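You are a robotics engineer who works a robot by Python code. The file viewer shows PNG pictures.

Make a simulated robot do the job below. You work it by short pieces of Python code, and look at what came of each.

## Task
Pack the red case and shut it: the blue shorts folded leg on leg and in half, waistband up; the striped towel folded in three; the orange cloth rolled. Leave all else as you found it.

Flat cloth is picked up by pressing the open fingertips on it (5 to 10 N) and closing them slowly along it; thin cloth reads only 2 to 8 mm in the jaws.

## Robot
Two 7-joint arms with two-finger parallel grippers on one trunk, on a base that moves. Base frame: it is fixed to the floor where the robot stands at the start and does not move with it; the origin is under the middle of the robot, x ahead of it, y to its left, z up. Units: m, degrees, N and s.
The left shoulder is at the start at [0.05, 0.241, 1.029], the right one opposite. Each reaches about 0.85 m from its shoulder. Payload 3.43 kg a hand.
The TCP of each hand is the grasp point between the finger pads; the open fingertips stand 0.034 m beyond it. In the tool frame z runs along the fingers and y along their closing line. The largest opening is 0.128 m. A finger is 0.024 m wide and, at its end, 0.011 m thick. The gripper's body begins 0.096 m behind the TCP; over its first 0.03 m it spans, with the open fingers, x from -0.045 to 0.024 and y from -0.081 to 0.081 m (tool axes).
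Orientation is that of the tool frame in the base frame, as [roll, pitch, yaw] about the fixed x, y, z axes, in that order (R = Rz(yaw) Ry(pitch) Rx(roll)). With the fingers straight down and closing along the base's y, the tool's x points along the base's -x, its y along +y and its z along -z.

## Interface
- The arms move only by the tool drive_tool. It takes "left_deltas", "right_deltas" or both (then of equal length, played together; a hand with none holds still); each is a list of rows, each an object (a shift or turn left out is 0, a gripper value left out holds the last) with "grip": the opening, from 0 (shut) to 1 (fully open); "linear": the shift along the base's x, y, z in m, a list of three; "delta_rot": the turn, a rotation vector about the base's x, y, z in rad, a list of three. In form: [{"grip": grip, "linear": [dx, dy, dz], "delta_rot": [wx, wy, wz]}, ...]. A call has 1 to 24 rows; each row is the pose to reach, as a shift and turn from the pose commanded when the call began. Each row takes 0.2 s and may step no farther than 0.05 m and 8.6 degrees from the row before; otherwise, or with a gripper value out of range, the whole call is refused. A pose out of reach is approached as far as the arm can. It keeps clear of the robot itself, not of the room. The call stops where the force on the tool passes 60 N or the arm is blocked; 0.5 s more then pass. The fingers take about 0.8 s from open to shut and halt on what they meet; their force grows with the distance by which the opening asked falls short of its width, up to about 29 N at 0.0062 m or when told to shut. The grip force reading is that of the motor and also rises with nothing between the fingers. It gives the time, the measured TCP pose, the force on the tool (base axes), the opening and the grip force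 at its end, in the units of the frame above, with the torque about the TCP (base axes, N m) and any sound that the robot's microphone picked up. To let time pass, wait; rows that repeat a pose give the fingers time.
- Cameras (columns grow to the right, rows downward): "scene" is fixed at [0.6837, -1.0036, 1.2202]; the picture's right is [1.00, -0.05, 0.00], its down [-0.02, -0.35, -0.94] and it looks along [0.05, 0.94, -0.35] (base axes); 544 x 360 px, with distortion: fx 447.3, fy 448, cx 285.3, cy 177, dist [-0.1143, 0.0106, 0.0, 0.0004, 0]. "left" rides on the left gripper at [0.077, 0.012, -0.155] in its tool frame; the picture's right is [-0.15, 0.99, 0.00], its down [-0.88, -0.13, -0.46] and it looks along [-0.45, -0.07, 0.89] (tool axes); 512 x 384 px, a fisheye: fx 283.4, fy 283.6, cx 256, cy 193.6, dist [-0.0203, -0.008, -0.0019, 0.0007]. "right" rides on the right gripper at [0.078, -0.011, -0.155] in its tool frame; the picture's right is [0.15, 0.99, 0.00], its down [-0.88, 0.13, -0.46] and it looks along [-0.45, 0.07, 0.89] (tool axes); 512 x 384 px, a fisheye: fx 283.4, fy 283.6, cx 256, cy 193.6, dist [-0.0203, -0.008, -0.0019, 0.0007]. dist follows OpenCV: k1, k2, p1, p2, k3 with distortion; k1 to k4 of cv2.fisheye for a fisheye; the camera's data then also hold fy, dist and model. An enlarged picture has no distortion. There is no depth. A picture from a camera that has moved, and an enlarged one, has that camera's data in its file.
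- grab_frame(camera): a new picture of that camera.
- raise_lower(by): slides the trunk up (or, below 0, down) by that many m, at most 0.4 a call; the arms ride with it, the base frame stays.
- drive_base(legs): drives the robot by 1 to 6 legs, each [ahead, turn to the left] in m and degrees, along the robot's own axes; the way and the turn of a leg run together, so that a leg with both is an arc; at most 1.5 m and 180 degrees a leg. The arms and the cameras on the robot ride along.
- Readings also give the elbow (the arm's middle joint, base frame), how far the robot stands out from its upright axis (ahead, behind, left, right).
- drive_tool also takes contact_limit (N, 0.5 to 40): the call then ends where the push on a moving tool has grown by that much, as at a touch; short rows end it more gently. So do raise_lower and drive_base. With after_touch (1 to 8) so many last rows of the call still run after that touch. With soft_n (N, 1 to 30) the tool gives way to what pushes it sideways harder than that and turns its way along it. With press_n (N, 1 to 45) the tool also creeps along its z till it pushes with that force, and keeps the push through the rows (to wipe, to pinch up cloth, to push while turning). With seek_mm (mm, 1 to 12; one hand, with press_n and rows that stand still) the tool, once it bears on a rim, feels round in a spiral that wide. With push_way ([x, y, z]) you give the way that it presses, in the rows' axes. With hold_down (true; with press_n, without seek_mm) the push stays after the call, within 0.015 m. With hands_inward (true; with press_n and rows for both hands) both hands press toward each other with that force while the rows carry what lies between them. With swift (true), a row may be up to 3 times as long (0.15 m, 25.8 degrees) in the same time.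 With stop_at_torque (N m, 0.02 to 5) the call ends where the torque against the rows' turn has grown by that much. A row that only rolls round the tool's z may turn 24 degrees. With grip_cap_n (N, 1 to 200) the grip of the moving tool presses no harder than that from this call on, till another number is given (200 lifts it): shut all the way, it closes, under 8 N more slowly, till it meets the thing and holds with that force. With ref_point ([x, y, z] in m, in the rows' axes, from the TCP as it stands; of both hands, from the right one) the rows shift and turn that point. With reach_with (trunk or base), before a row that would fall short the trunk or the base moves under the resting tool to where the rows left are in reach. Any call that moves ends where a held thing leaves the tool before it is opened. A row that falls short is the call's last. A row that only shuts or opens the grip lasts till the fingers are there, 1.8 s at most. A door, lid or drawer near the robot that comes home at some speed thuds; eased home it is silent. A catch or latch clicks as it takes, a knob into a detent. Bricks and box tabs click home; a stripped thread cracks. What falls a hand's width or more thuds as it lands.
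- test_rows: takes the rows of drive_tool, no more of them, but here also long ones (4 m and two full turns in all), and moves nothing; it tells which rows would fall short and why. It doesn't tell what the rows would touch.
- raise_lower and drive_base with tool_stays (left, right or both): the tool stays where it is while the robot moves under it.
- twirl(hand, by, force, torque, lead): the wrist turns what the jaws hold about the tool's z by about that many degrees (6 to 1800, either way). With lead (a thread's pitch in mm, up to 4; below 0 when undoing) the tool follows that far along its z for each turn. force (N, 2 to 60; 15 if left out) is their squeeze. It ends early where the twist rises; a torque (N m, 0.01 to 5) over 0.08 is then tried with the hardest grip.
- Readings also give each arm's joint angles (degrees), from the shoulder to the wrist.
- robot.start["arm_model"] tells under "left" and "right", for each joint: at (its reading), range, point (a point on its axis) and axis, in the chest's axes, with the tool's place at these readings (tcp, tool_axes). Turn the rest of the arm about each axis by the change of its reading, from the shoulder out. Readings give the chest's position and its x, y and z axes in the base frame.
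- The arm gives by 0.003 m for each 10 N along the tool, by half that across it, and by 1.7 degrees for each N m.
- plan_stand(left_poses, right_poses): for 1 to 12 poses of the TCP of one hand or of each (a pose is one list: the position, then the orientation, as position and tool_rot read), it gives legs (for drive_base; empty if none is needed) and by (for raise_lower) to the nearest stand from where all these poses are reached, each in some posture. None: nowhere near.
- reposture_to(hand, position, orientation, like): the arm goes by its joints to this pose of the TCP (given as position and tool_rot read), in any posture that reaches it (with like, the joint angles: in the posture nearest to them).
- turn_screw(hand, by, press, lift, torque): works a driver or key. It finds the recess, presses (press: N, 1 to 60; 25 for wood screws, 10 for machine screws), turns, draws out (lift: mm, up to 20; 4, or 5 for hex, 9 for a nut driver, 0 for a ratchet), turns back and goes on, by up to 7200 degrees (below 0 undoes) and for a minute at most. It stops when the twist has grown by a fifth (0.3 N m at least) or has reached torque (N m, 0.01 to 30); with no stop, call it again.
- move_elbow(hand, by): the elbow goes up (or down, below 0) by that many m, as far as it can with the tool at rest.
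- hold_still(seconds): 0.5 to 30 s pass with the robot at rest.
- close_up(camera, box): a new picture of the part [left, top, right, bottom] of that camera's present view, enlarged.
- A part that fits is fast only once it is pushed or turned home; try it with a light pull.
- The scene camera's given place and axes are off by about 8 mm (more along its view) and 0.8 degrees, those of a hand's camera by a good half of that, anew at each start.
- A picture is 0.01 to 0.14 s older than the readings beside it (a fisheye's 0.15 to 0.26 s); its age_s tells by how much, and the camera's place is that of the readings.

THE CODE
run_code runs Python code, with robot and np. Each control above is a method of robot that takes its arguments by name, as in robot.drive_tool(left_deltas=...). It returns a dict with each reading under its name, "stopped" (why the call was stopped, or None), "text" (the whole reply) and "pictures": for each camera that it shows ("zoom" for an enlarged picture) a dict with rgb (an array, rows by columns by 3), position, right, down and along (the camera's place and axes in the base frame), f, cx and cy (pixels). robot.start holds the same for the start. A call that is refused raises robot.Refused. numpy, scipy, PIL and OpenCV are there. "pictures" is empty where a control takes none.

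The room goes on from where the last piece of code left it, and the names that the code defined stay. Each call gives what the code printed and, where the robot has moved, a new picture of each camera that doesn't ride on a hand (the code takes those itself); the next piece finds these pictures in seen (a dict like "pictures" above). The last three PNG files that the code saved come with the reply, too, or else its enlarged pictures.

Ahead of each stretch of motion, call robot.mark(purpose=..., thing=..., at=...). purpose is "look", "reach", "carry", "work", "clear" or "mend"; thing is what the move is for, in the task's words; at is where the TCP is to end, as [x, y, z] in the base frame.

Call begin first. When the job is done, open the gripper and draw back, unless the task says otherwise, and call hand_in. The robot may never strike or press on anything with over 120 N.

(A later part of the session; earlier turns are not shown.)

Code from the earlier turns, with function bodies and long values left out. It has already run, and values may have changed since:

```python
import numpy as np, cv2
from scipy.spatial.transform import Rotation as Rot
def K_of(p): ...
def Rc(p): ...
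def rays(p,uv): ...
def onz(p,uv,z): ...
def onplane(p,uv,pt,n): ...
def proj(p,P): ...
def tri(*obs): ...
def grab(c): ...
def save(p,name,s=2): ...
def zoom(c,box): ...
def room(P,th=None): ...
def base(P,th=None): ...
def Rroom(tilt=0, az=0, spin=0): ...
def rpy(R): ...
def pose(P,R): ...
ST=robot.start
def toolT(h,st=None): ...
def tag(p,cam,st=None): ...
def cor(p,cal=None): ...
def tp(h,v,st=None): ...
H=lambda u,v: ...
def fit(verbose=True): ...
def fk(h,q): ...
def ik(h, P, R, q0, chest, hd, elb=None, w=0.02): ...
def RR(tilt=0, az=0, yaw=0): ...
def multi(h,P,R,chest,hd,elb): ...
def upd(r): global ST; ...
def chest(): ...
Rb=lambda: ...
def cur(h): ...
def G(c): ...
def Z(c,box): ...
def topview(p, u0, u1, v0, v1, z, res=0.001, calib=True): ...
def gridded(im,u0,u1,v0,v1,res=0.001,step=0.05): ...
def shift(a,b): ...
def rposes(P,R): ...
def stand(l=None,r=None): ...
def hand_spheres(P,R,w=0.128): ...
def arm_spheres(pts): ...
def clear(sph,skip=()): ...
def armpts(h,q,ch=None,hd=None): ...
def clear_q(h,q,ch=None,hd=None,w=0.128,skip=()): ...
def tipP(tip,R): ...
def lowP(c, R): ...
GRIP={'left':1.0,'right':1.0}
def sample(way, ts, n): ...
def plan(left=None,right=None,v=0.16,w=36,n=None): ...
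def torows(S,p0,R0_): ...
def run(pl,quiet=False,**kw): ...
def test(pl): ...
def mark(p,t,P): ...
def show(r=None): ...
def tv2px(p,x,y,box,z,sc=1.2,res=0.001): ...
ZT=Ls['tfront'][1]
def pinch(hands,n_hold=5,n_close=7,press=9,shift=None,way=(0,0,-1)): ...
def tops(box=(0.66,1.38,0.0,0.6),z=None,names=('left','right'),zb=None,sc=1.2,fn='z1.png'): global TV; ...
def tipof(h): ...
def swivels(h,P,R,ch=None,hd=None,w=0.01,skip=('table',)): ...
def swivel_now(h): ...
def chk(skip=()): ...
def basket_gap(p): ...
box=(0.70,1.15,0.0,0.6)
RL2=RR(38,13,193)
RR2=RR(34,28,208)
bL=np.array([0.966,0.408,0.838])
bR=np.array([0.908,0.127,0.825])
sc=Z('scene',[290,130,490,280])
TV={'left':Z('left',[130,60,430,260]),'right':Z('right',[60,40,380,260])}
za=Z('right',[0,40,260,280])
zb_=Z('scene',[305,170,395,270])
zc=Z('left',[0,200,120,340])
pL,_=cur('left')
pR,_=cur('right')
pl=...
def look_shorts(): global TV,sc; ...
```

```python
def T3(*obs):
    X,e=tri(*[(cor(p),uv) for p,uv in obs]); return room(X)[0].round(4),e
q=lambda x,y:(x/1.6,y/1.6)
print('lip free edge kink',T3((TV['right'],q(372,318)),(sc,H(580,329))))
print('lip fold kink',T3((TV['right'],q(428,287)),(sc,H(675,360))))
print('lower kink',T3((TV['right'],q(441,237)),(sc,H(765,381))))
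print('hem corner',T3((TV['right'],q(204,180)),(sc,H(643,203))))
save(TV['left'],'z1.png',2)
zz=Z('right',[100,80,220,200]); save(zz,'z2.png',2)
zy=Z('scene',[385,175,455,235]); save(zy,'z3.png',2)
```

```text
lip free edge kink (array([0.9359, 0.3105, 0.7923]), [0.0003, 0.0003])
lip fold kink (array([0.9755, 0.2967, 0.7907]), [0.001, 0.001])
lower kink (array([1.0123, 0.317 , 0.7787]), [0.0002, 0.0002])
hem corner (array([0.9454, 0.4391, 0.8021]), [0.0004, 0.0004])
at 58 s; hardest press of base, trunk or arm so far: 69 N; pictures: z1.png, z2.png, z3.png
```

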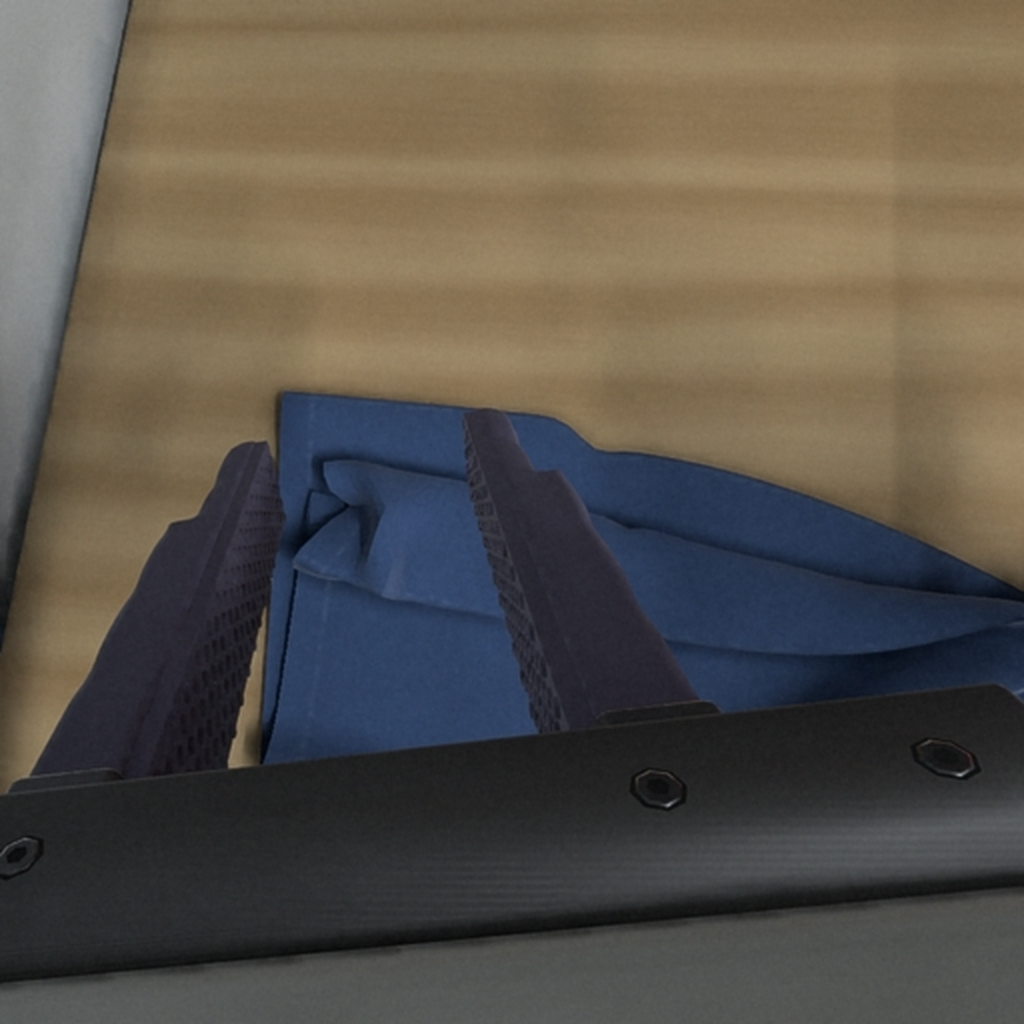

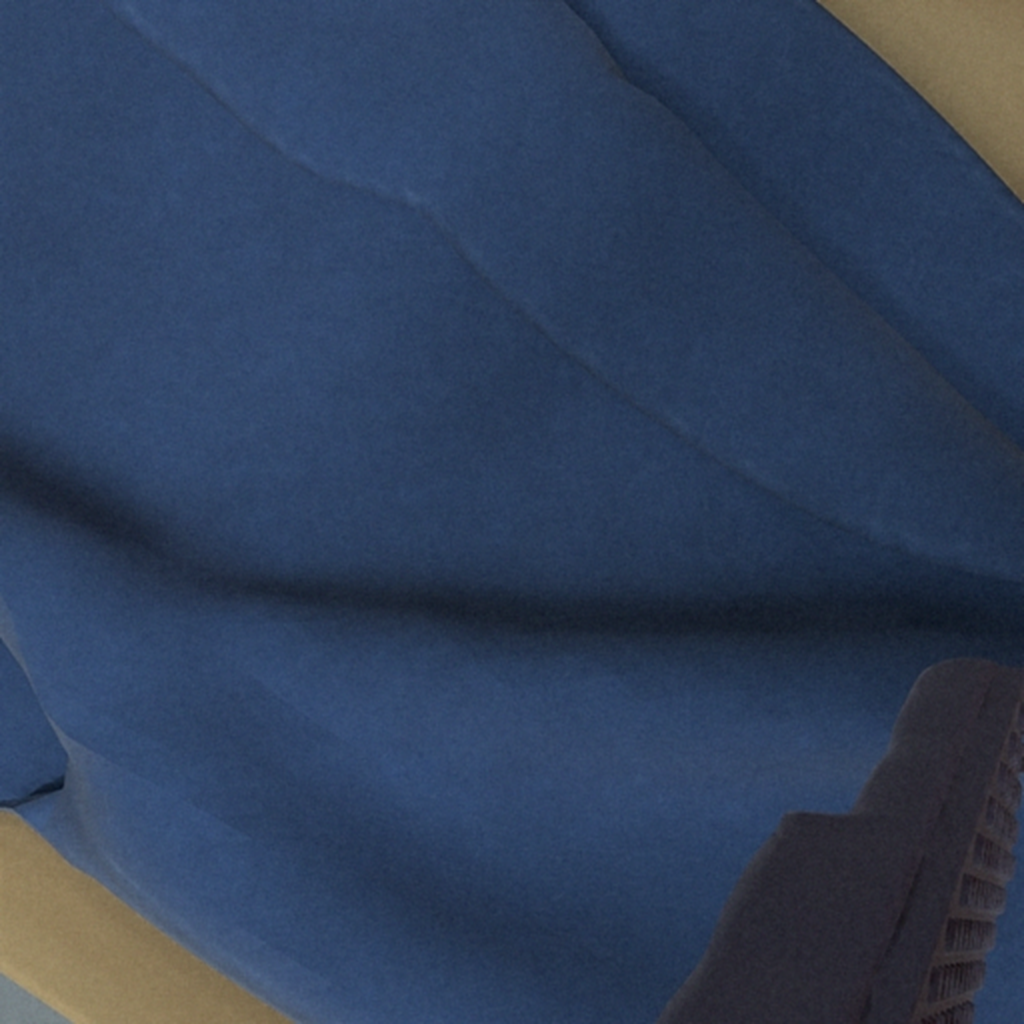

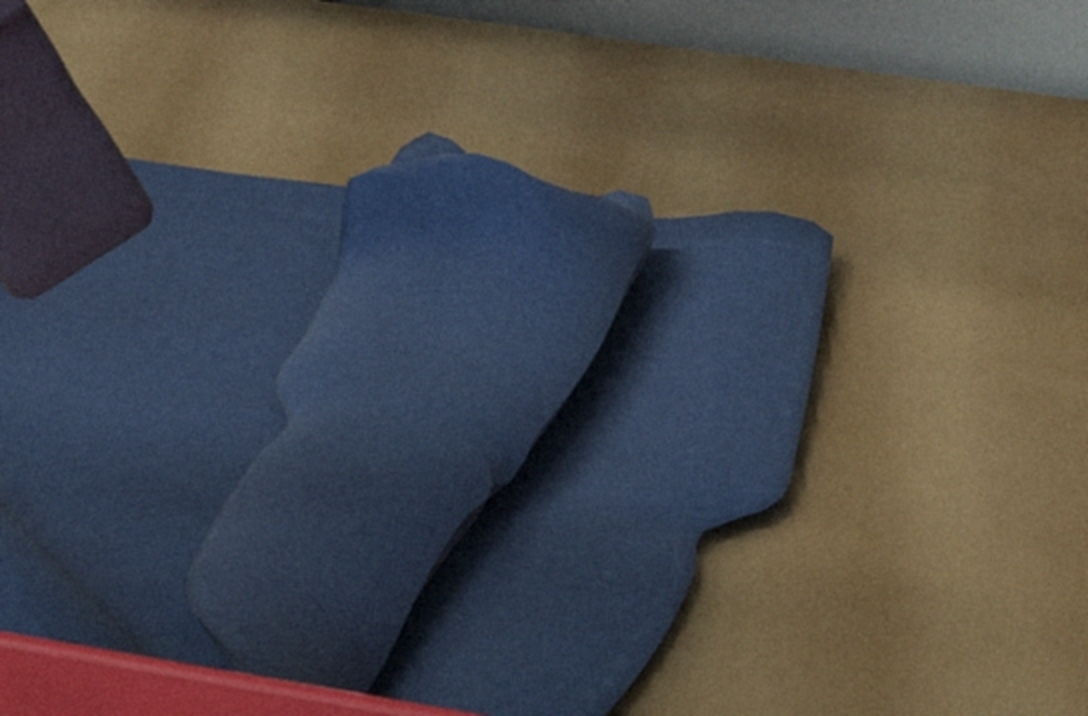

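```python
Ra=RR(36,9,189); Rb_=RR(46,9,189); Rc2=RR(54,9,189)
W=[(lowP([0.918,0.368,0.825],Ra),Ra,0.64),(lowP([0.922,0.368,0.7915],Ra),Ra,0.64),(lowP([0.975,0.368,0.7915],Rb_),Rb_,0.64),(lowP([1.02,0.368,0.7925],Rc2),Rc2,0.64),(lowP([1.015,0.368,0.83],Rc2),Rc2,0.64),(lowP([0.975,0.36,0.90],Rb_),Rb_,0.64)]
for w in W: swivels('left',w[0],w[1])
pl=plan(left=W,v=0.09,w=25); test(pl)
```

```text
left d 0.551 {55: (0.06, 'orange'), 20: (0.011, 'orange'), 0: (0.003, 'orange'), -30: (0.022, 'orange'), -50: (0.061, 'orange'), -70: (0.094, 'towel')}
left d 0.557 {55: (0.061, 'orange'), 20: (0.016, 'orange'), 0: (0.009, 'orange'), -30: (0.031, 'orange'), -50: (0.07, 'orange'), -70: (0.095, 'towel')}
left d 0.575 {55: (0.076, 'orange'), 20: (0.039, 'orange'), 0: (0.034, 'orange'), -30: (0.053, 'orange'), -50: (0.084, 'orange'), -70: (0.101, 'towel')}
left d 0.598 {55: (0.101, 'orange'), 20: (0.078, 'orange'), 0: (0.075, 'orange'), -30: (0.086, 'orange'), -50: (0.103, 'towel'), -70: (0.105, 'towel')}
left d 0.588 {55: (0.09, 'orange'), 20: (0.06, 'orange'), 0: (0.056, 'orange'), -30: (0.068, 'orange'), -50: (0.091, 'orange'), -70: (0.105, 'towel')}
left d 0.571 {55: (0.081, 'orange'), 20: (0.04, 'orange'), 0: (0.033, 'orange'), -30: (0.047, 'orange'), -50: (0.071, 'orange'), -70: (0.105, 'orange')}
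19 rows: every row is in reach
   left {'towel': (0.035, 'body', 0), 'table': (0.015, 'finger', 7)}
at 58 s; hardest press of base, trunk or arm so far: 69 N; pictures: scene
```

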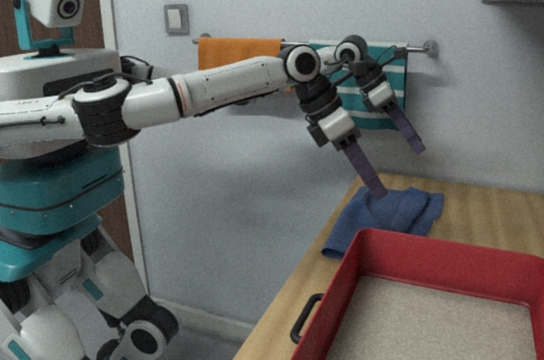

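```python
mark('mend','blue shorts',W[-1][0])
r=run(pl); chk(); look_shorts()
```

```text
NOTE: None ["left joints allow a turn about the tool's z of: [200.0, -160.0]", 'hardest press of base, trunk or arm so far: 69 N']
t 62.0 chest [0.193 0.019 1.056] hd 4.2
  l [0.9595 0.358  0.9327] z [ 0.71  0.11 -0.7 ] x [0.69 0.11 0.72] F [-1.1  5.3  0.9] w 0.0815 gf 0.1 elb [0.508 0.386 1.016] q [  80   22  -52   48 -139   65   24]
  r [0.8954 0.1226 0.9401] z [ 0.49  0.26 -0.83] x [0.74 0.39 0.55] F [1.2 2.3 2.5] w 0.0503 gf 0.0 elb [ 0.56  -0.136  1.085] q [  95   -7  -78   34 -108   69   19]
   left swivel,d (-35, 0.573) [(0.054, 'orange', 'upper'), (0.062, 'towel', 'body'), (0.101, 'rail', 'upper')]
   right swivel,d (-10, 0.595) [(0.051, 'cleft', 'finger'), (0.059, 'cfront', 'finger'), (0.129, 'table', 'finger')]
at 62 s; hardest press of base, trunk or arm so far: 69 N; pictures: scene, z2.png, z1.png, z3.png
```

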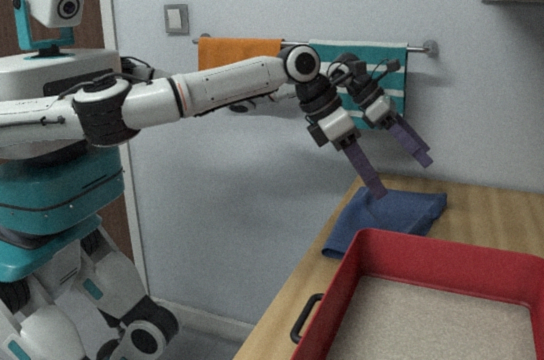

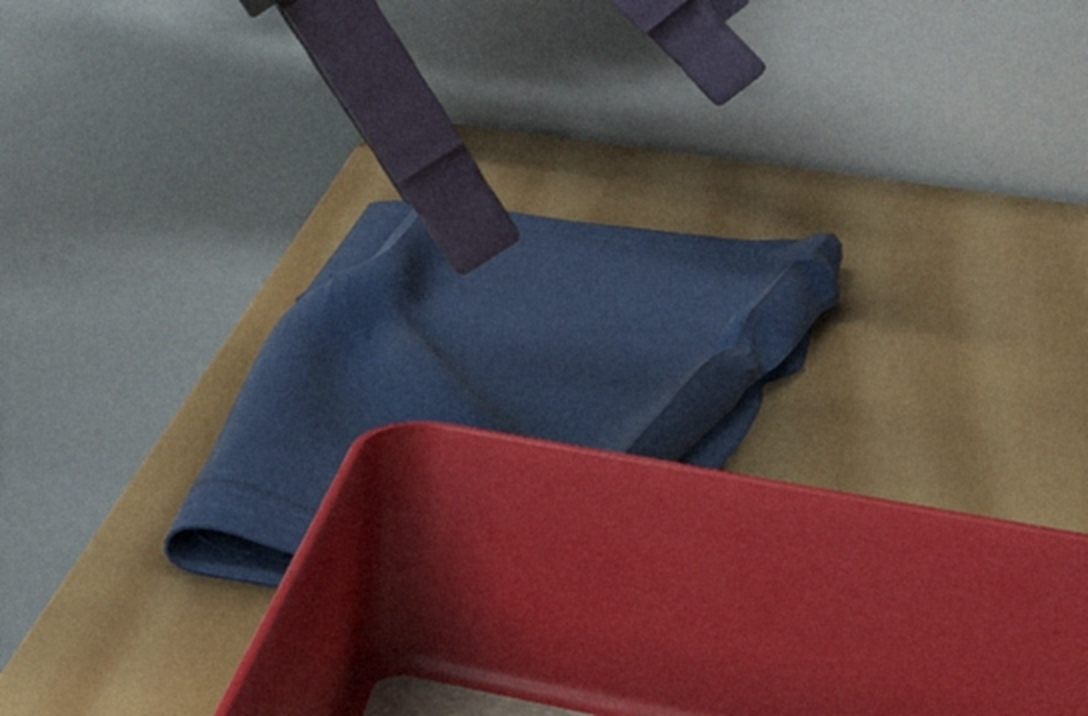

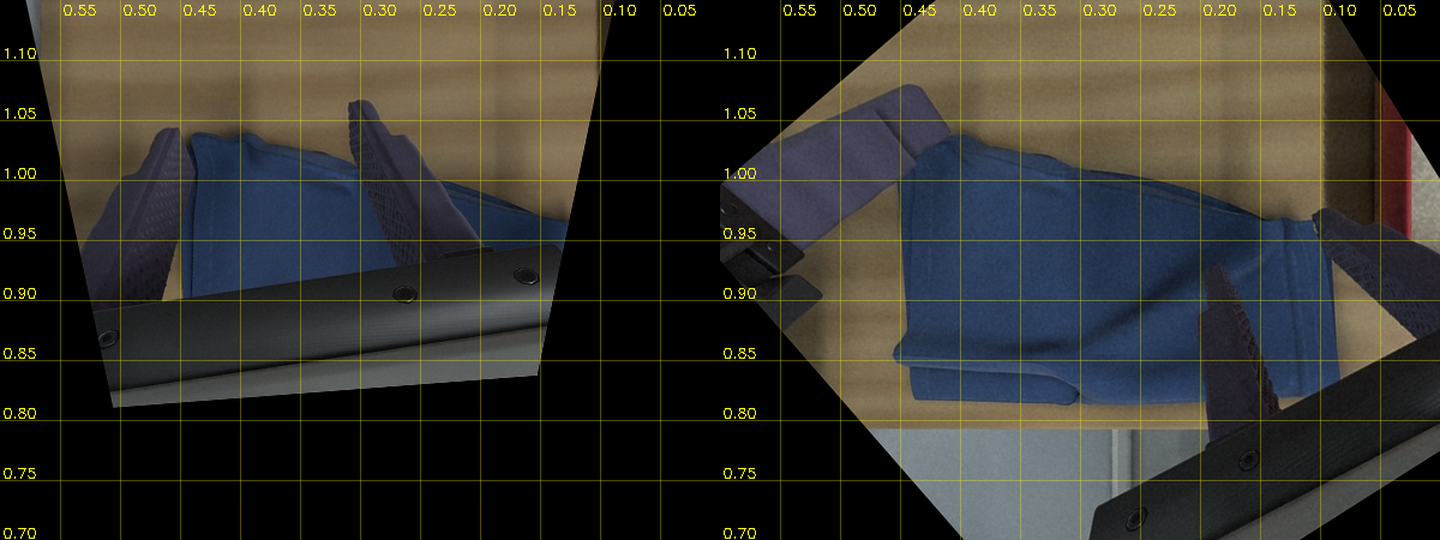

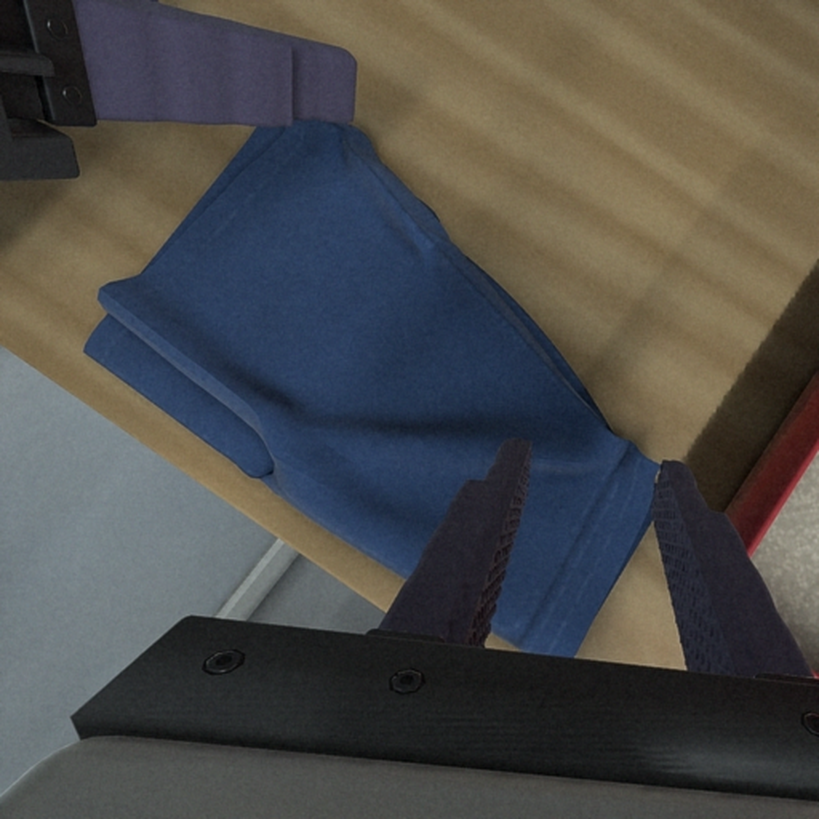

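```python
Rp=RR(42,5,185); Pp=np.array([0.80,0.235,0.915])
swivels('left',Pp,Rp); c,hd=chest(); swivels('left',Pp,Rp,c,45); swivels('right',*cur('right'),c,45)
pl=plan(left=[([0.90,0.27,0.925],RR(44,7,187),0.5),(Pp,Rp,0.45)],v=0.13); test(pl)
swivels('left',*pl['left'][3][:2])
mark('clear','blue shorts',Pp)
r=run(pl); chk()
```

```text
left d 0.421 {55: (0.105, 'orange'), 20: (-0.012, 'orange'), 0: (-0.025, 'orange'), -30: (0.017, 'orange'), -50: (0.092, 'orange'), -70: (0.152, 'orange')}
left d 0.585 {55: (0.164, 'orange'), 20: (0.132, 'orange'), 0: (0.127, 'orange'), -30: (0.139, 'orange'), -50: (0.158, 'orange'), -70: (0.185, 'orange')}
right d 0.429 {55: (0.237, 'cleft'), 20: (0.237, 'cleft'), 0: (0.237, 'cleft'), -30: (0.182, 'table'), -50: (0.138, 'table'), -70: (0.125, 'table')}
9 rows: every row is in reach
   left {}
left d 0.522 {55: (0.099, 'orange'), 20: (0.029, 'orange'), 0: (0.019, 'orange'), -30: (0.041, 'orange'), -50: (0.084, 'orange'), -70: (0.139, 'orange')}
NOTE: None ["left joints allow a turn about the tool's z of: [240.0, -140.0]", 'hardest press of base, trunk or arm so far: 69 N']
t 64.7 chest [0.193 0.019 1.056] hd 4.2
  l [0.7997 0.2347 0.9147] z [ 0.66  0.06 -0.75] x [0.74 0.06 0.67] F [-0.3  4.7 -0.1] w 0.0608 gf 2.2 elb [0.469 0.43  0.962] q [  67   31  -53  100 -141   92   50]
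  r [0.8953 0.1226 0.9402] z [ 0.49  0.26 -0.83] x [0.74 0.39 0.55] F [-0.1  3.   2.8] w 0.0503 gf 0.0 elb [ 0.56  -0.136  1.085] q [  95   -7  -78   34 -108   69   19]
   left swivel,d (-31, 0.422) [(0.02, 'orange', 'upper'), (0.105, 'table', 'finger'), (0.109, 'wall', 'upper')]
   right swivel,d (-10, 0.595) [(0.05, 'cleft', 'finger'), (0.058, 'cfront', 'finger'), (0.128, 'table', 'finger')]
at 65 s; hardest press of base, trunk or arm so far: 69 N; pictures: scene
```

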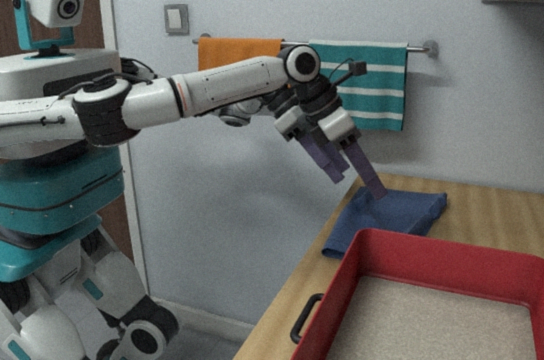

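```python
mark('reach','blue shorts',cur('right')[0])
show(robot.drive_base(legs=[[0,35]],tool_stays='both')); chk()
bx=(0.77,1.02,0.0,0.25)
zz=Z('right',[150,100,360,290])
save(gridded(topview(zz,*bx,ZT+0.005,res=0.0003),*bx,res=0.0003,step=0.02),'z1.png',1)
zy=Z('scene',[310,220,380,270]); save(zy,'z2.png',2)
save(gridded(topview(zy,*bx,ZT+0.002,res=0.0003),*bx,res=0.0003,step=0.02),'z3.png',1)
```

```text
NOTE: None ['hardest press of base, trunk or arm so far: 69 N', 'cut short: leg 1']
t 70.0 chest [0.193 0.019 1.056] hd 35.4
  l [0.7991 0.2359 0.9148] z [ 0.66  0.06 -0.75] x [0.74 0.07 0.67] F [-4.1  4.2  1.2] w 0.0577 gf 0.0 elb [0.383 0.348 1.005] q [  79  -12  -64   60 -139   73   35]
  r [0.8949 0.1244 0.9399] z [ 0.49  0.26 -0.83] x [0.73 0.4  0.55] F [0.  2.9 2.5] w 0.0503 gf 0.2 elb [ 0.676 -0.21   1.065] q [  91   50  -77   88 -113   80   44]
   left swivel,d (-31, 0.549) [(0.089, 'orange', 'upper'), (0.105, 'table', 'finger'), (0.135, 'rail', 'upper')]
   right swivel,d (-9, 0.466) [(0.055, 'cleft', 'finger'), (0.063, 'cfront', 'finger'), (0.128, 'table', 'finger')]
at 70 s; hardest press of base, trunk or arm so far: 69 N; pictures: scene, z1.png, z2.png, z3.png
```

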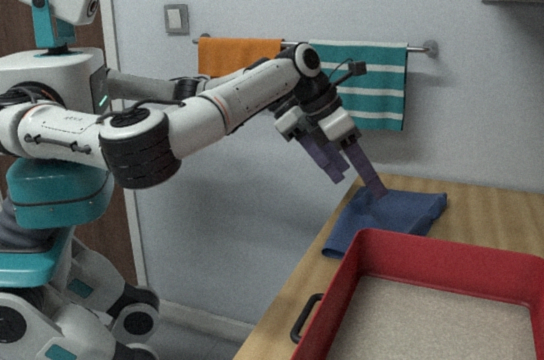

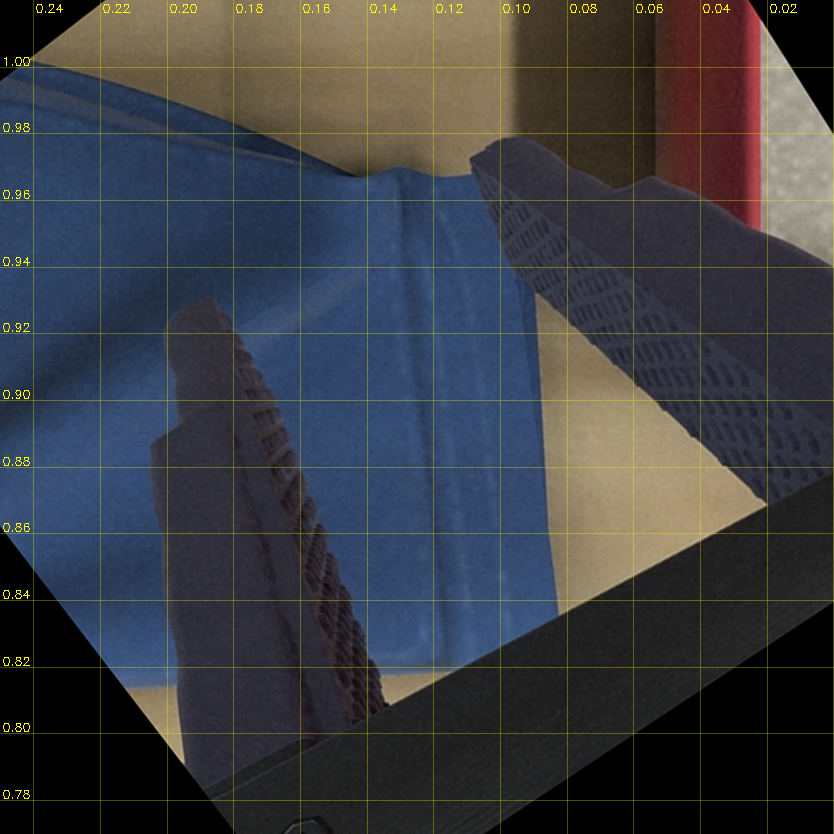

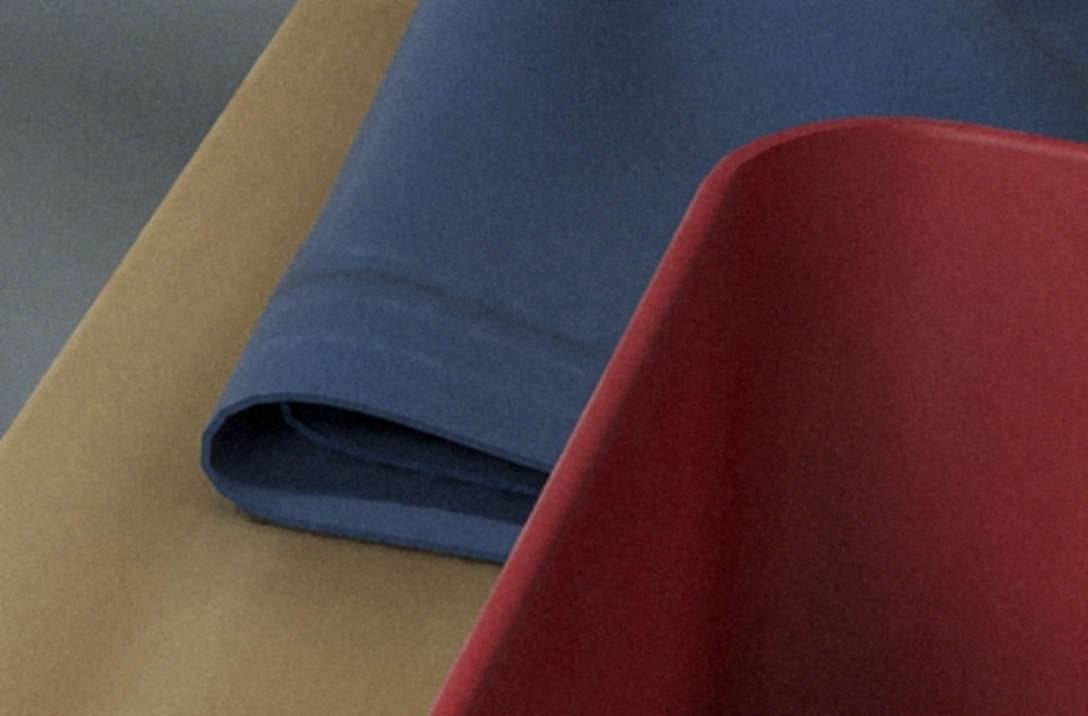

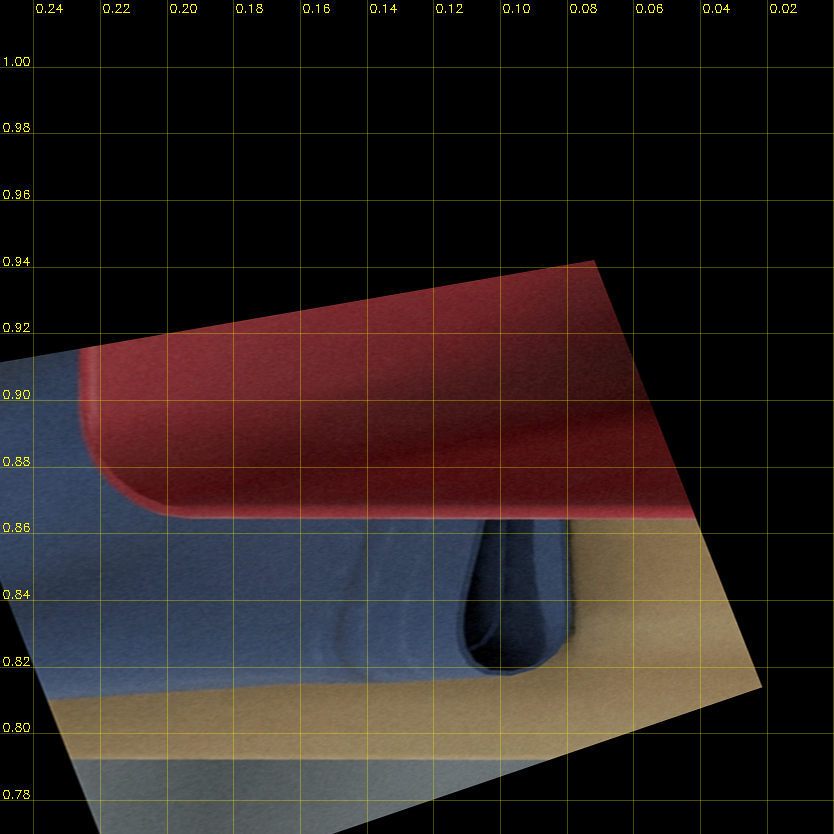

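```python
def Rlean(tu,tv,yaw=180):
    # tips lean toward +u by tu, then toward +v by tv
    return Rot.from_euler('x',tv,degrees=True).as_matrix()@RR(tu,0,yaw)
def lowest(P,R,w):
    pts=np.array([P+R@np.array([sx*0.012,sy*y,0.034]) for sx in(-1,1) for sy in(-1,1) for y in (w/2,w/2+0.009)]); return pts[pts[:,2].argmin()]
Rw=Rlean(12,7,183); w0=0.062
Pw=lowP([0.895,0.109,0.8],Rw); Pw[2]+=ZT+0.006-lowest(Pw,Rw,w0)[2]
print(Pw,lowest(Pw,Rw,w0))
Rp=RR(35,30,210); Pp=np.array([0.64,0.27,0.99]); swivels('left',Pp,Rp)
pl=plan(left=[([0.70,0.255,0.96],RR(38,20,200),0.45),(Pp,Rp,0.45)],right=[(Pw+[-0.003,0.004,0.045],Rlean(16,8,188),w0/0.128),(Pw,Rw,w0/0.128)],v=0.11); test(pl)
swivels('right',Pw,Rw)
mark('reach','blue shorts',Pw)
r=run(pl); chk()
zz=Z('right',[130,90,380,260]); save(zz,'z1.png',2)
save(Z('scene',[310,200,390,270]),'z2.png',2)
```

```text
[0.8997 0.1053 0.8247] [0.897  0.0693 0.7847]
left d 0.449 {55: (0.151, 'rail'), 20: (0.035, 'orange'), 0: (0.008, 'orange'), -30: (0.039, 'orange'), -50: (0.09, 'orange'), -70: (0.16, 'orange')}
9 rows: every row is in reach
   left {}
   right {'cleft': (-0.004, 'finger', 8), 'cfront': (0.002, 'finger', 8), 'table': (0.007, 'finger', 8)}
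right d 0.528 {55: (0.137, 'cleft'), 20: (0.137, 'cleft'), 0: (0.137, 'cleft'), -30: (0.133, 'cleft'), -50: (0.128, 'cleft'), -70: (0.126, 'cleft')}
NOTE: None ["left joints allow a turn about the tool's z of: [250.0, -100.0]", "right joints allow a turn about the tool's z of: [120.0, -230.0]", 'hardest press of base, trunk or arm so far: 69 N']
t 72.2 chest [0.193 0.019 1.056] hd 35.4
  l [0.6399 0.27   0.9898] z [ 0.5   0.29 -0.82] x [0.71 0.41 0.57] F [-4.1  2.8  0.2] w 0.0577 gf 0.1 elb [0.348 0.424 1.08 ] q [  93    4  -70   93 -122  104   75]
  r [0.8994 0.1059 0.8244] z [ 0.21  0.12 -0.97] x [0.98 0.03 0.21] F [-1.3  2.   3.2] w 0.0616 gf 0.0 elb [ 0.681 -0.17   1.03 ] q [  83   42  -78   68 -105   83   58]
   left swivel,d (-12, 0.449) [(0.014, 'orange', 'upper'), (0.031, 'rail', 'upper'), (0.114, 'wall', 'upper')]
   right swivel,d (-9, 0.528) [(-0.001, 'cleft', 'finger'), (0.005, 'cfront', 'finger'), (0.007, 'table', 'finger')]
at 72 s; hardest press of base, trunk or arm so far: 69 N; pictures: scene, z1.png, z2.png
```

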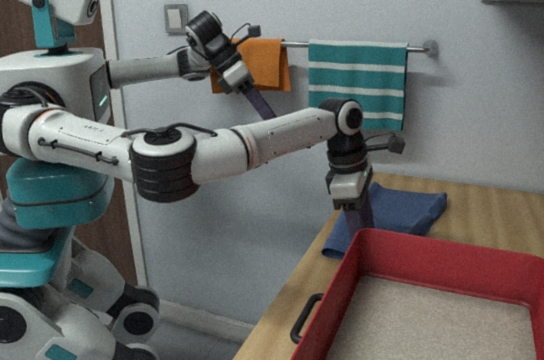

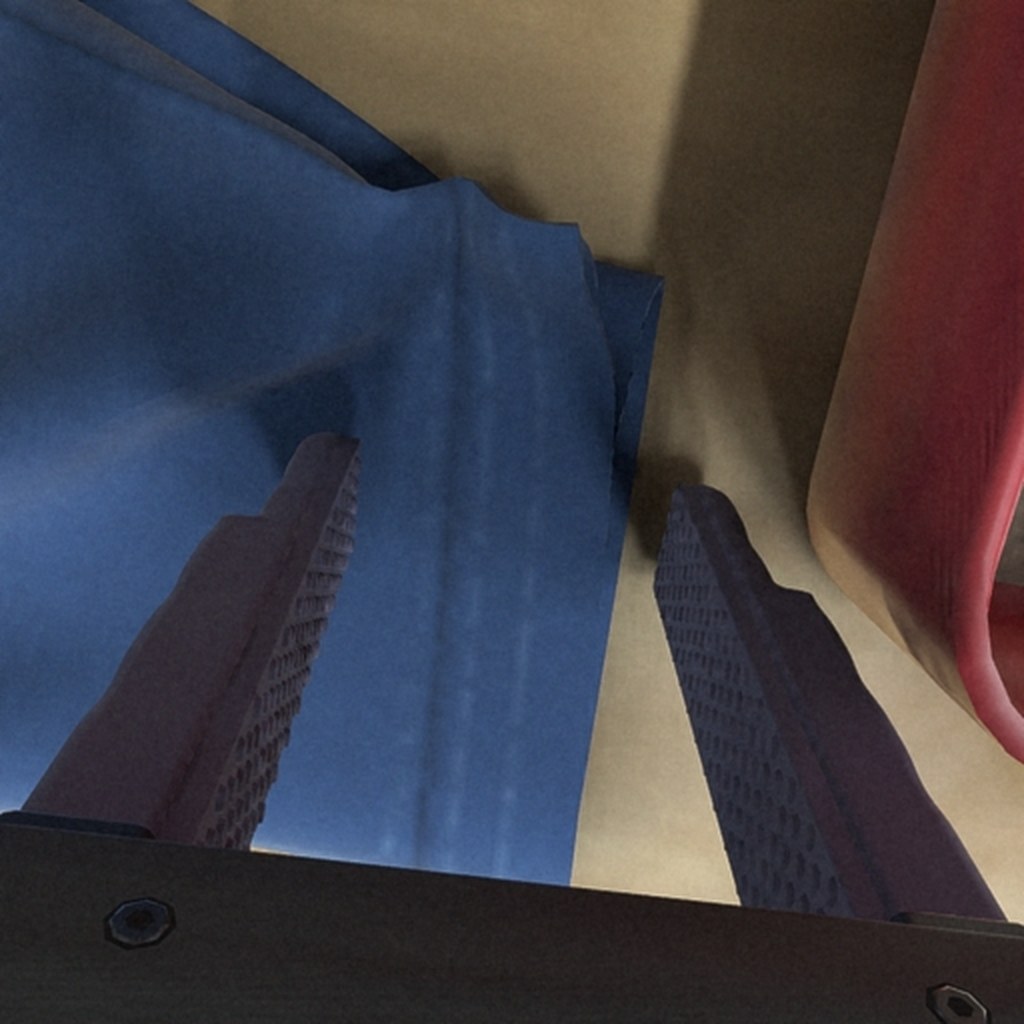

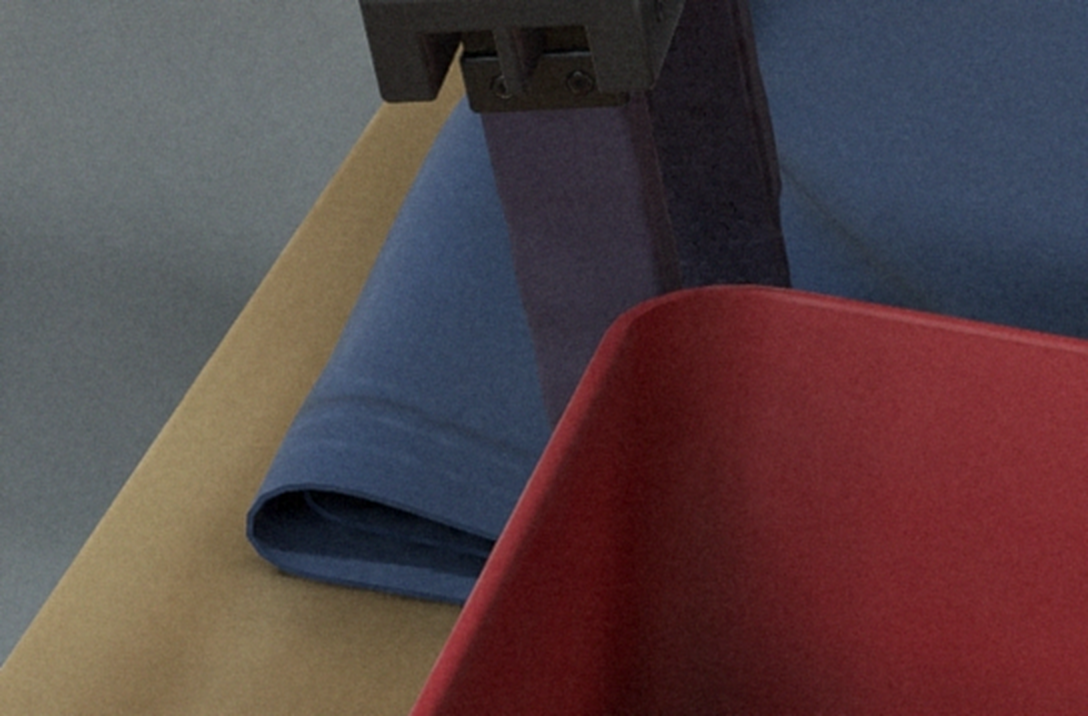

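```python
def edge_pinch(h,Rf,w0,w1,adv,n_hold=4,n=11,press=8,drop=0.003):
    # Rf(f): orientation at fraction f; the lowest fingertip keeps its height; adv: shift of the jaws' middle
    p0,R0_=cur(h); tip0=p0+0.034*R0_[:,2]; z0=lowest(p0,R0_,w0)[2]-drop
    S=[(p0-[0,0,drop],R0_,w0/0.128)]*n_hold
    for i in range(1,n+1):
        f=i/n; R=Rf(f); w=w0+(w1-w0)*f; P=tip0+np.array(adv)*f-0.034*R[:,2]; P[2]+=z0-lowest(P,R,w)[2]; S.append((P,R,w/0.128))
    S.append((S[-1][0],S[-1][1],0.0))
    r=robot.drive_tool(press_n=press,push_way=[0,0,-1],**{h+'_deltas':torows(S,p0,R0_)}); GRIP[h]=0; show(r); return r
mark('work','blue shorts',Pw+[0,0.012,-0.008])
r=edge_pinch('right',lambda f:Rlean(12,7+5*f,183),w0,0.016,[0,0.013,0],press=9)
print(lowest(*cur('right'),ST['right_grip_width']))
zz=Z('right',[150,100,360,260]); save(zz,'z1.png',2)
save(Z('scene',[310,200,390,270]),'z2.png',2)
```

```text
NOTE: None ["right joints allow a turn about the tool's z of: [110.0, -230.0]", 'hardest press of base, trunk or arm so far: 69 N']
t 75.8 chest [0.192 0.019 1.056] hd 35.4
  l [0.6395 0.27   0.9903] z [ 0.5   0.29 -0.82] x [0.71 0.41 0.57] F [-3.5  3.1  1.8] w 0.0577 gf 0.1 elb [0.348 0.424 1.08 ] q [  93    3  -70   93 -122  104   75]
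  r [0.8997 0.1173 0.8202] z [ 0.21  0.21 -0.95] x [0.98 0.   0.22] F [-0.1  3.  10.2] w 0.0074 gf 26.8 elb [ 0.68  -0.179  1.022] q [  80   44  -76   69 -103   78   58]
[0.8958 0.1121 0.7825]
at 76 s; hardest press of base, trunk or arm so far: 69 N; pictures: scene, z1.png, z2.png
```

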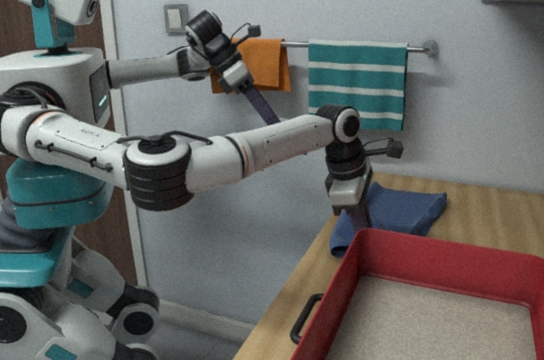

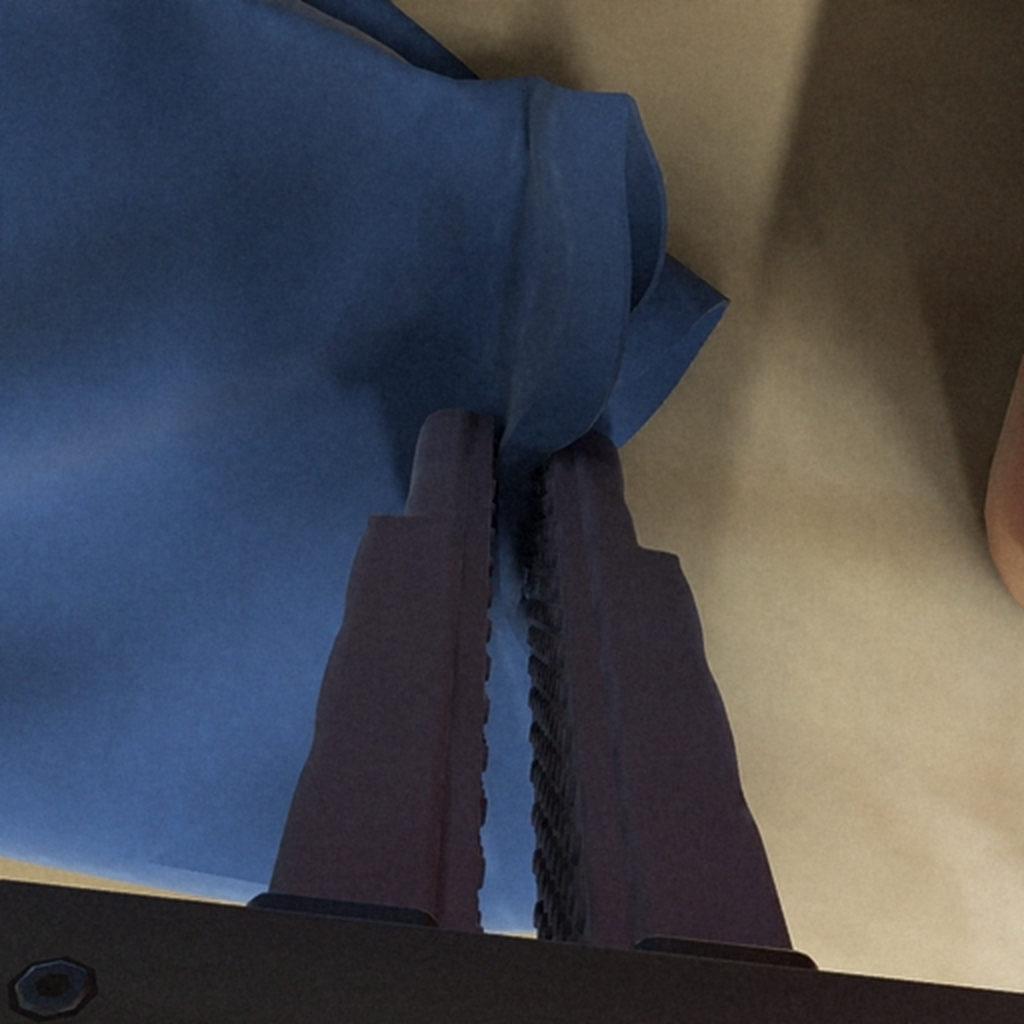

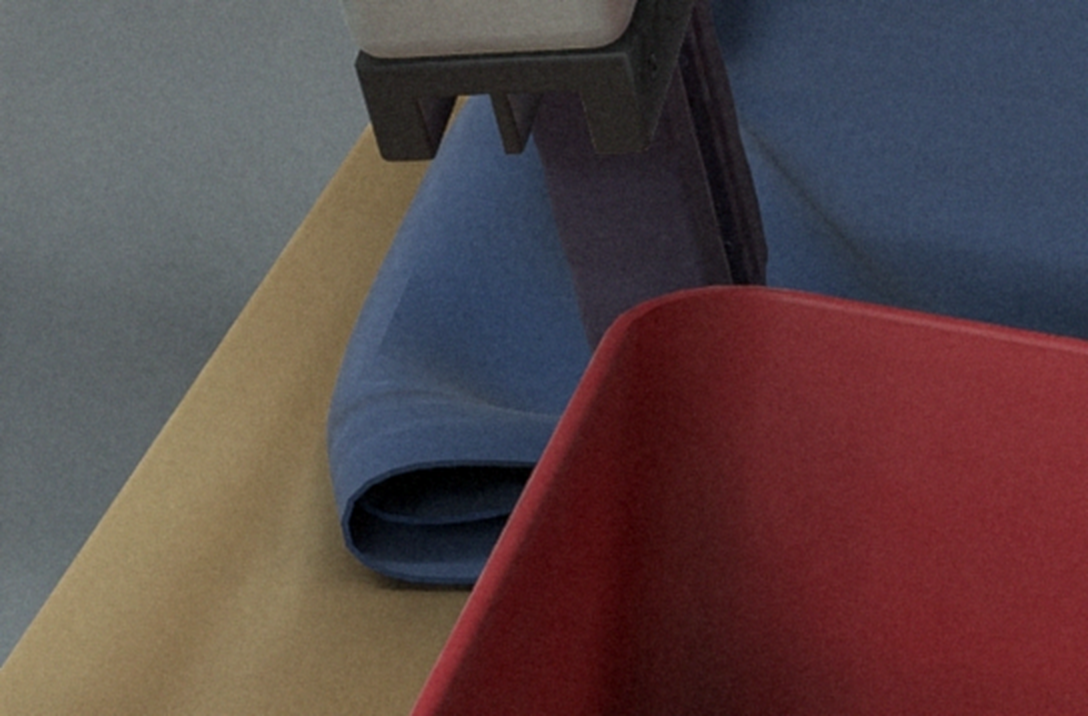

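```python
pR,R_=cur('right')
pl=plan(right=[(pR+[0,0.004,0.03],R_),(pR+[0,0.025,0.085],Rlean(12,6,183))],v=0.09)
mark('carry','blue shorts',pl['right'][-1][0])
r=run(pl)
zz=Z('right',[150,100,360,260]); save(zz,'z1.png',1.6)
save(Z('scene',[300,170,420,270]),'z2.png',2)
save(G('left'),'z3.png',2)
```

```text
NOTE: None ["right joints allow a turn about the tool's z of: [120.0, -220.0]", 'hardest press of base, trunk or arm so far: 69 N']
t 77.3 chest [0.193 0.019 1.056] hd 35.4
  l [0.6402 0.2697 0.9901] z [ 0.5   0.29 -0.82] x [0.71 0.41 0.57] F [-3.4  3.   1.2] w 0.0577 gf 0.1 elb [0.348 0.424 1.08 ] q [  93    3  -70   93 -122  104   75]
  r [0.8994 0.1403 0.8998] z [ 0.21  0.09 -0.97] x [0.98 0.03 0.21] F [-0.5  2.9  2.4] w 0.007 gf 26.2 elb [ 0.682 -0.123  1.067] q [  91   34  -77   58 -104   92   56]
at 77 s; hardest press of base, trunk or arm so far: 69 N; pictures: scene, z1.png, z2.png, z3.png
```

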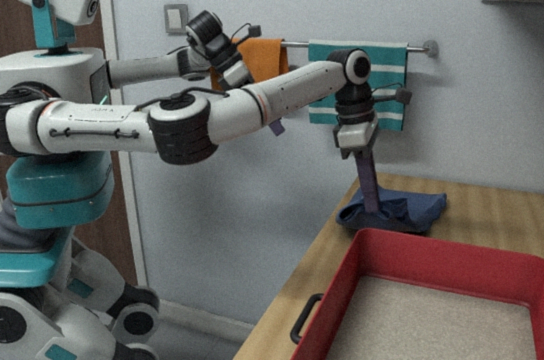

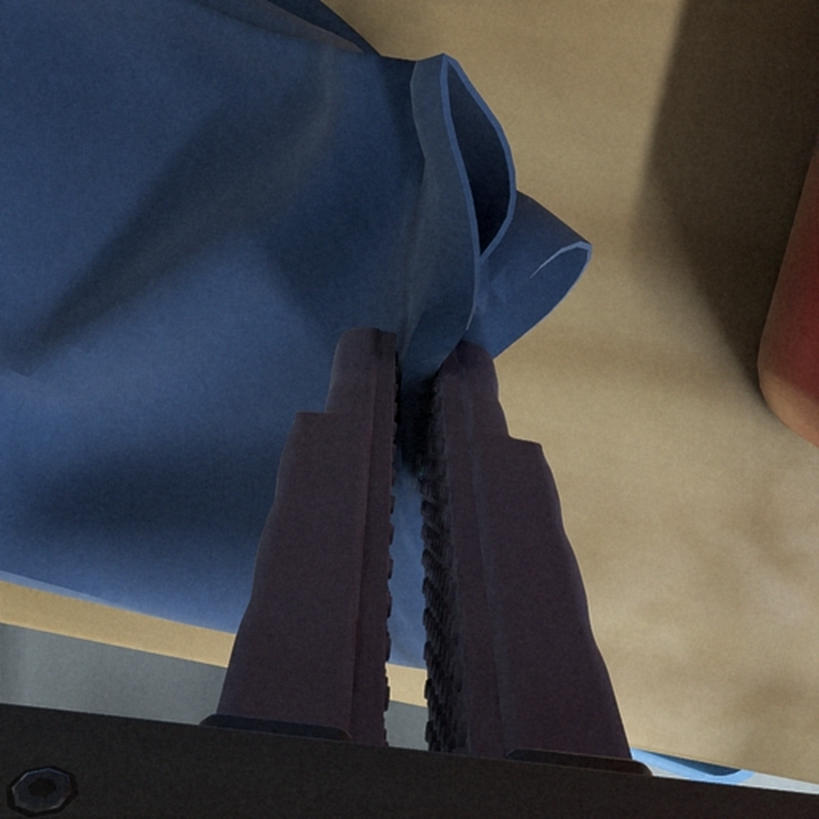

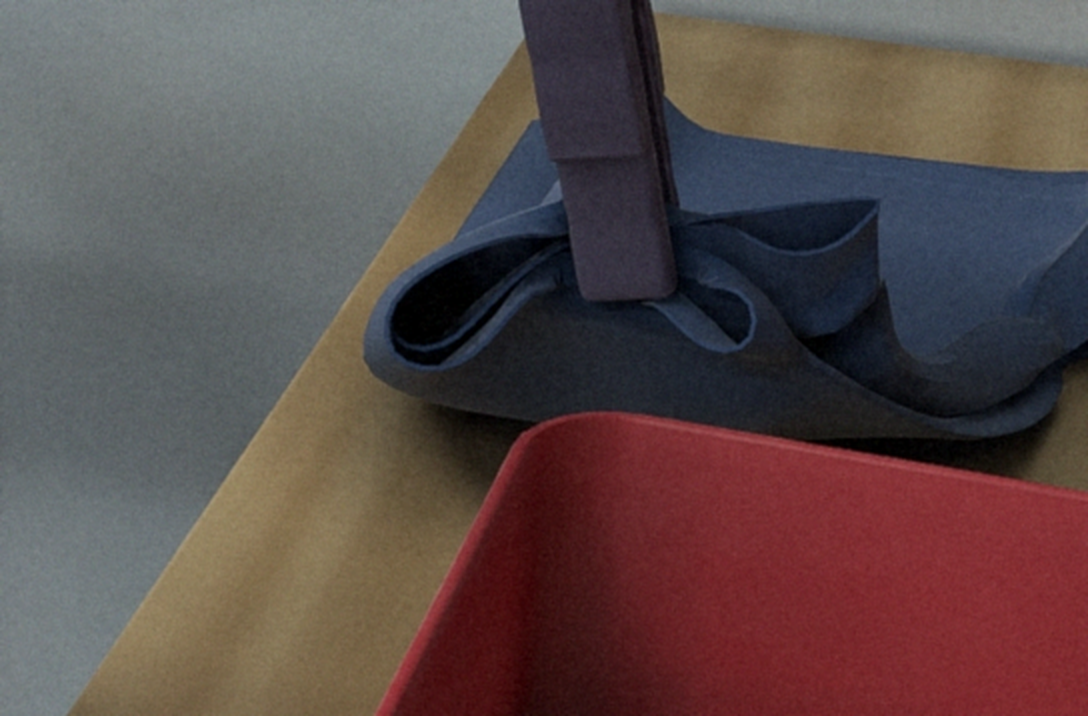

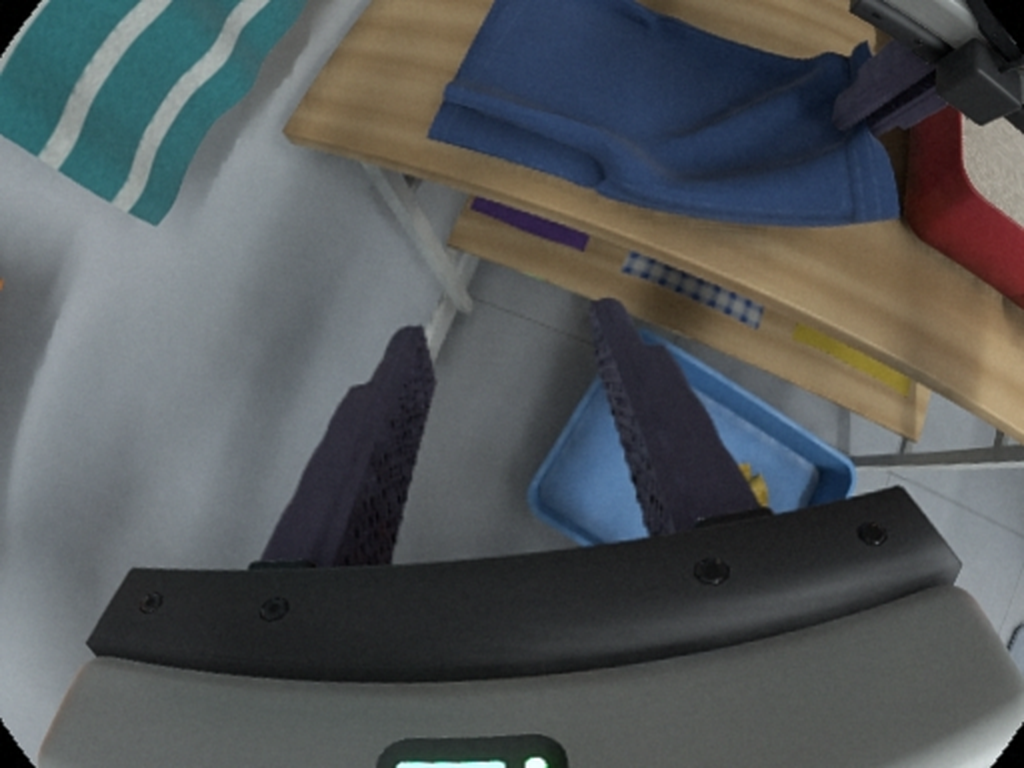

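```python
za=Z('scene',[440,0,544,30]); save(za,'z1.png',1.6)
zb_=Z('left',[0,0,512,10]); save(zb_,'z2.png',2); print(zb_['f'],zb_['along'])
zc=Z('right',[0,0,512,10]); save(zc,'z3.png',2)
```

```text
119.4 [ 0.134   0.081  -0.9877]
at 77 s; hardest press of base, trunk or arm so far: 69 N; pictures: z1.png, z2.png, z3.png
```

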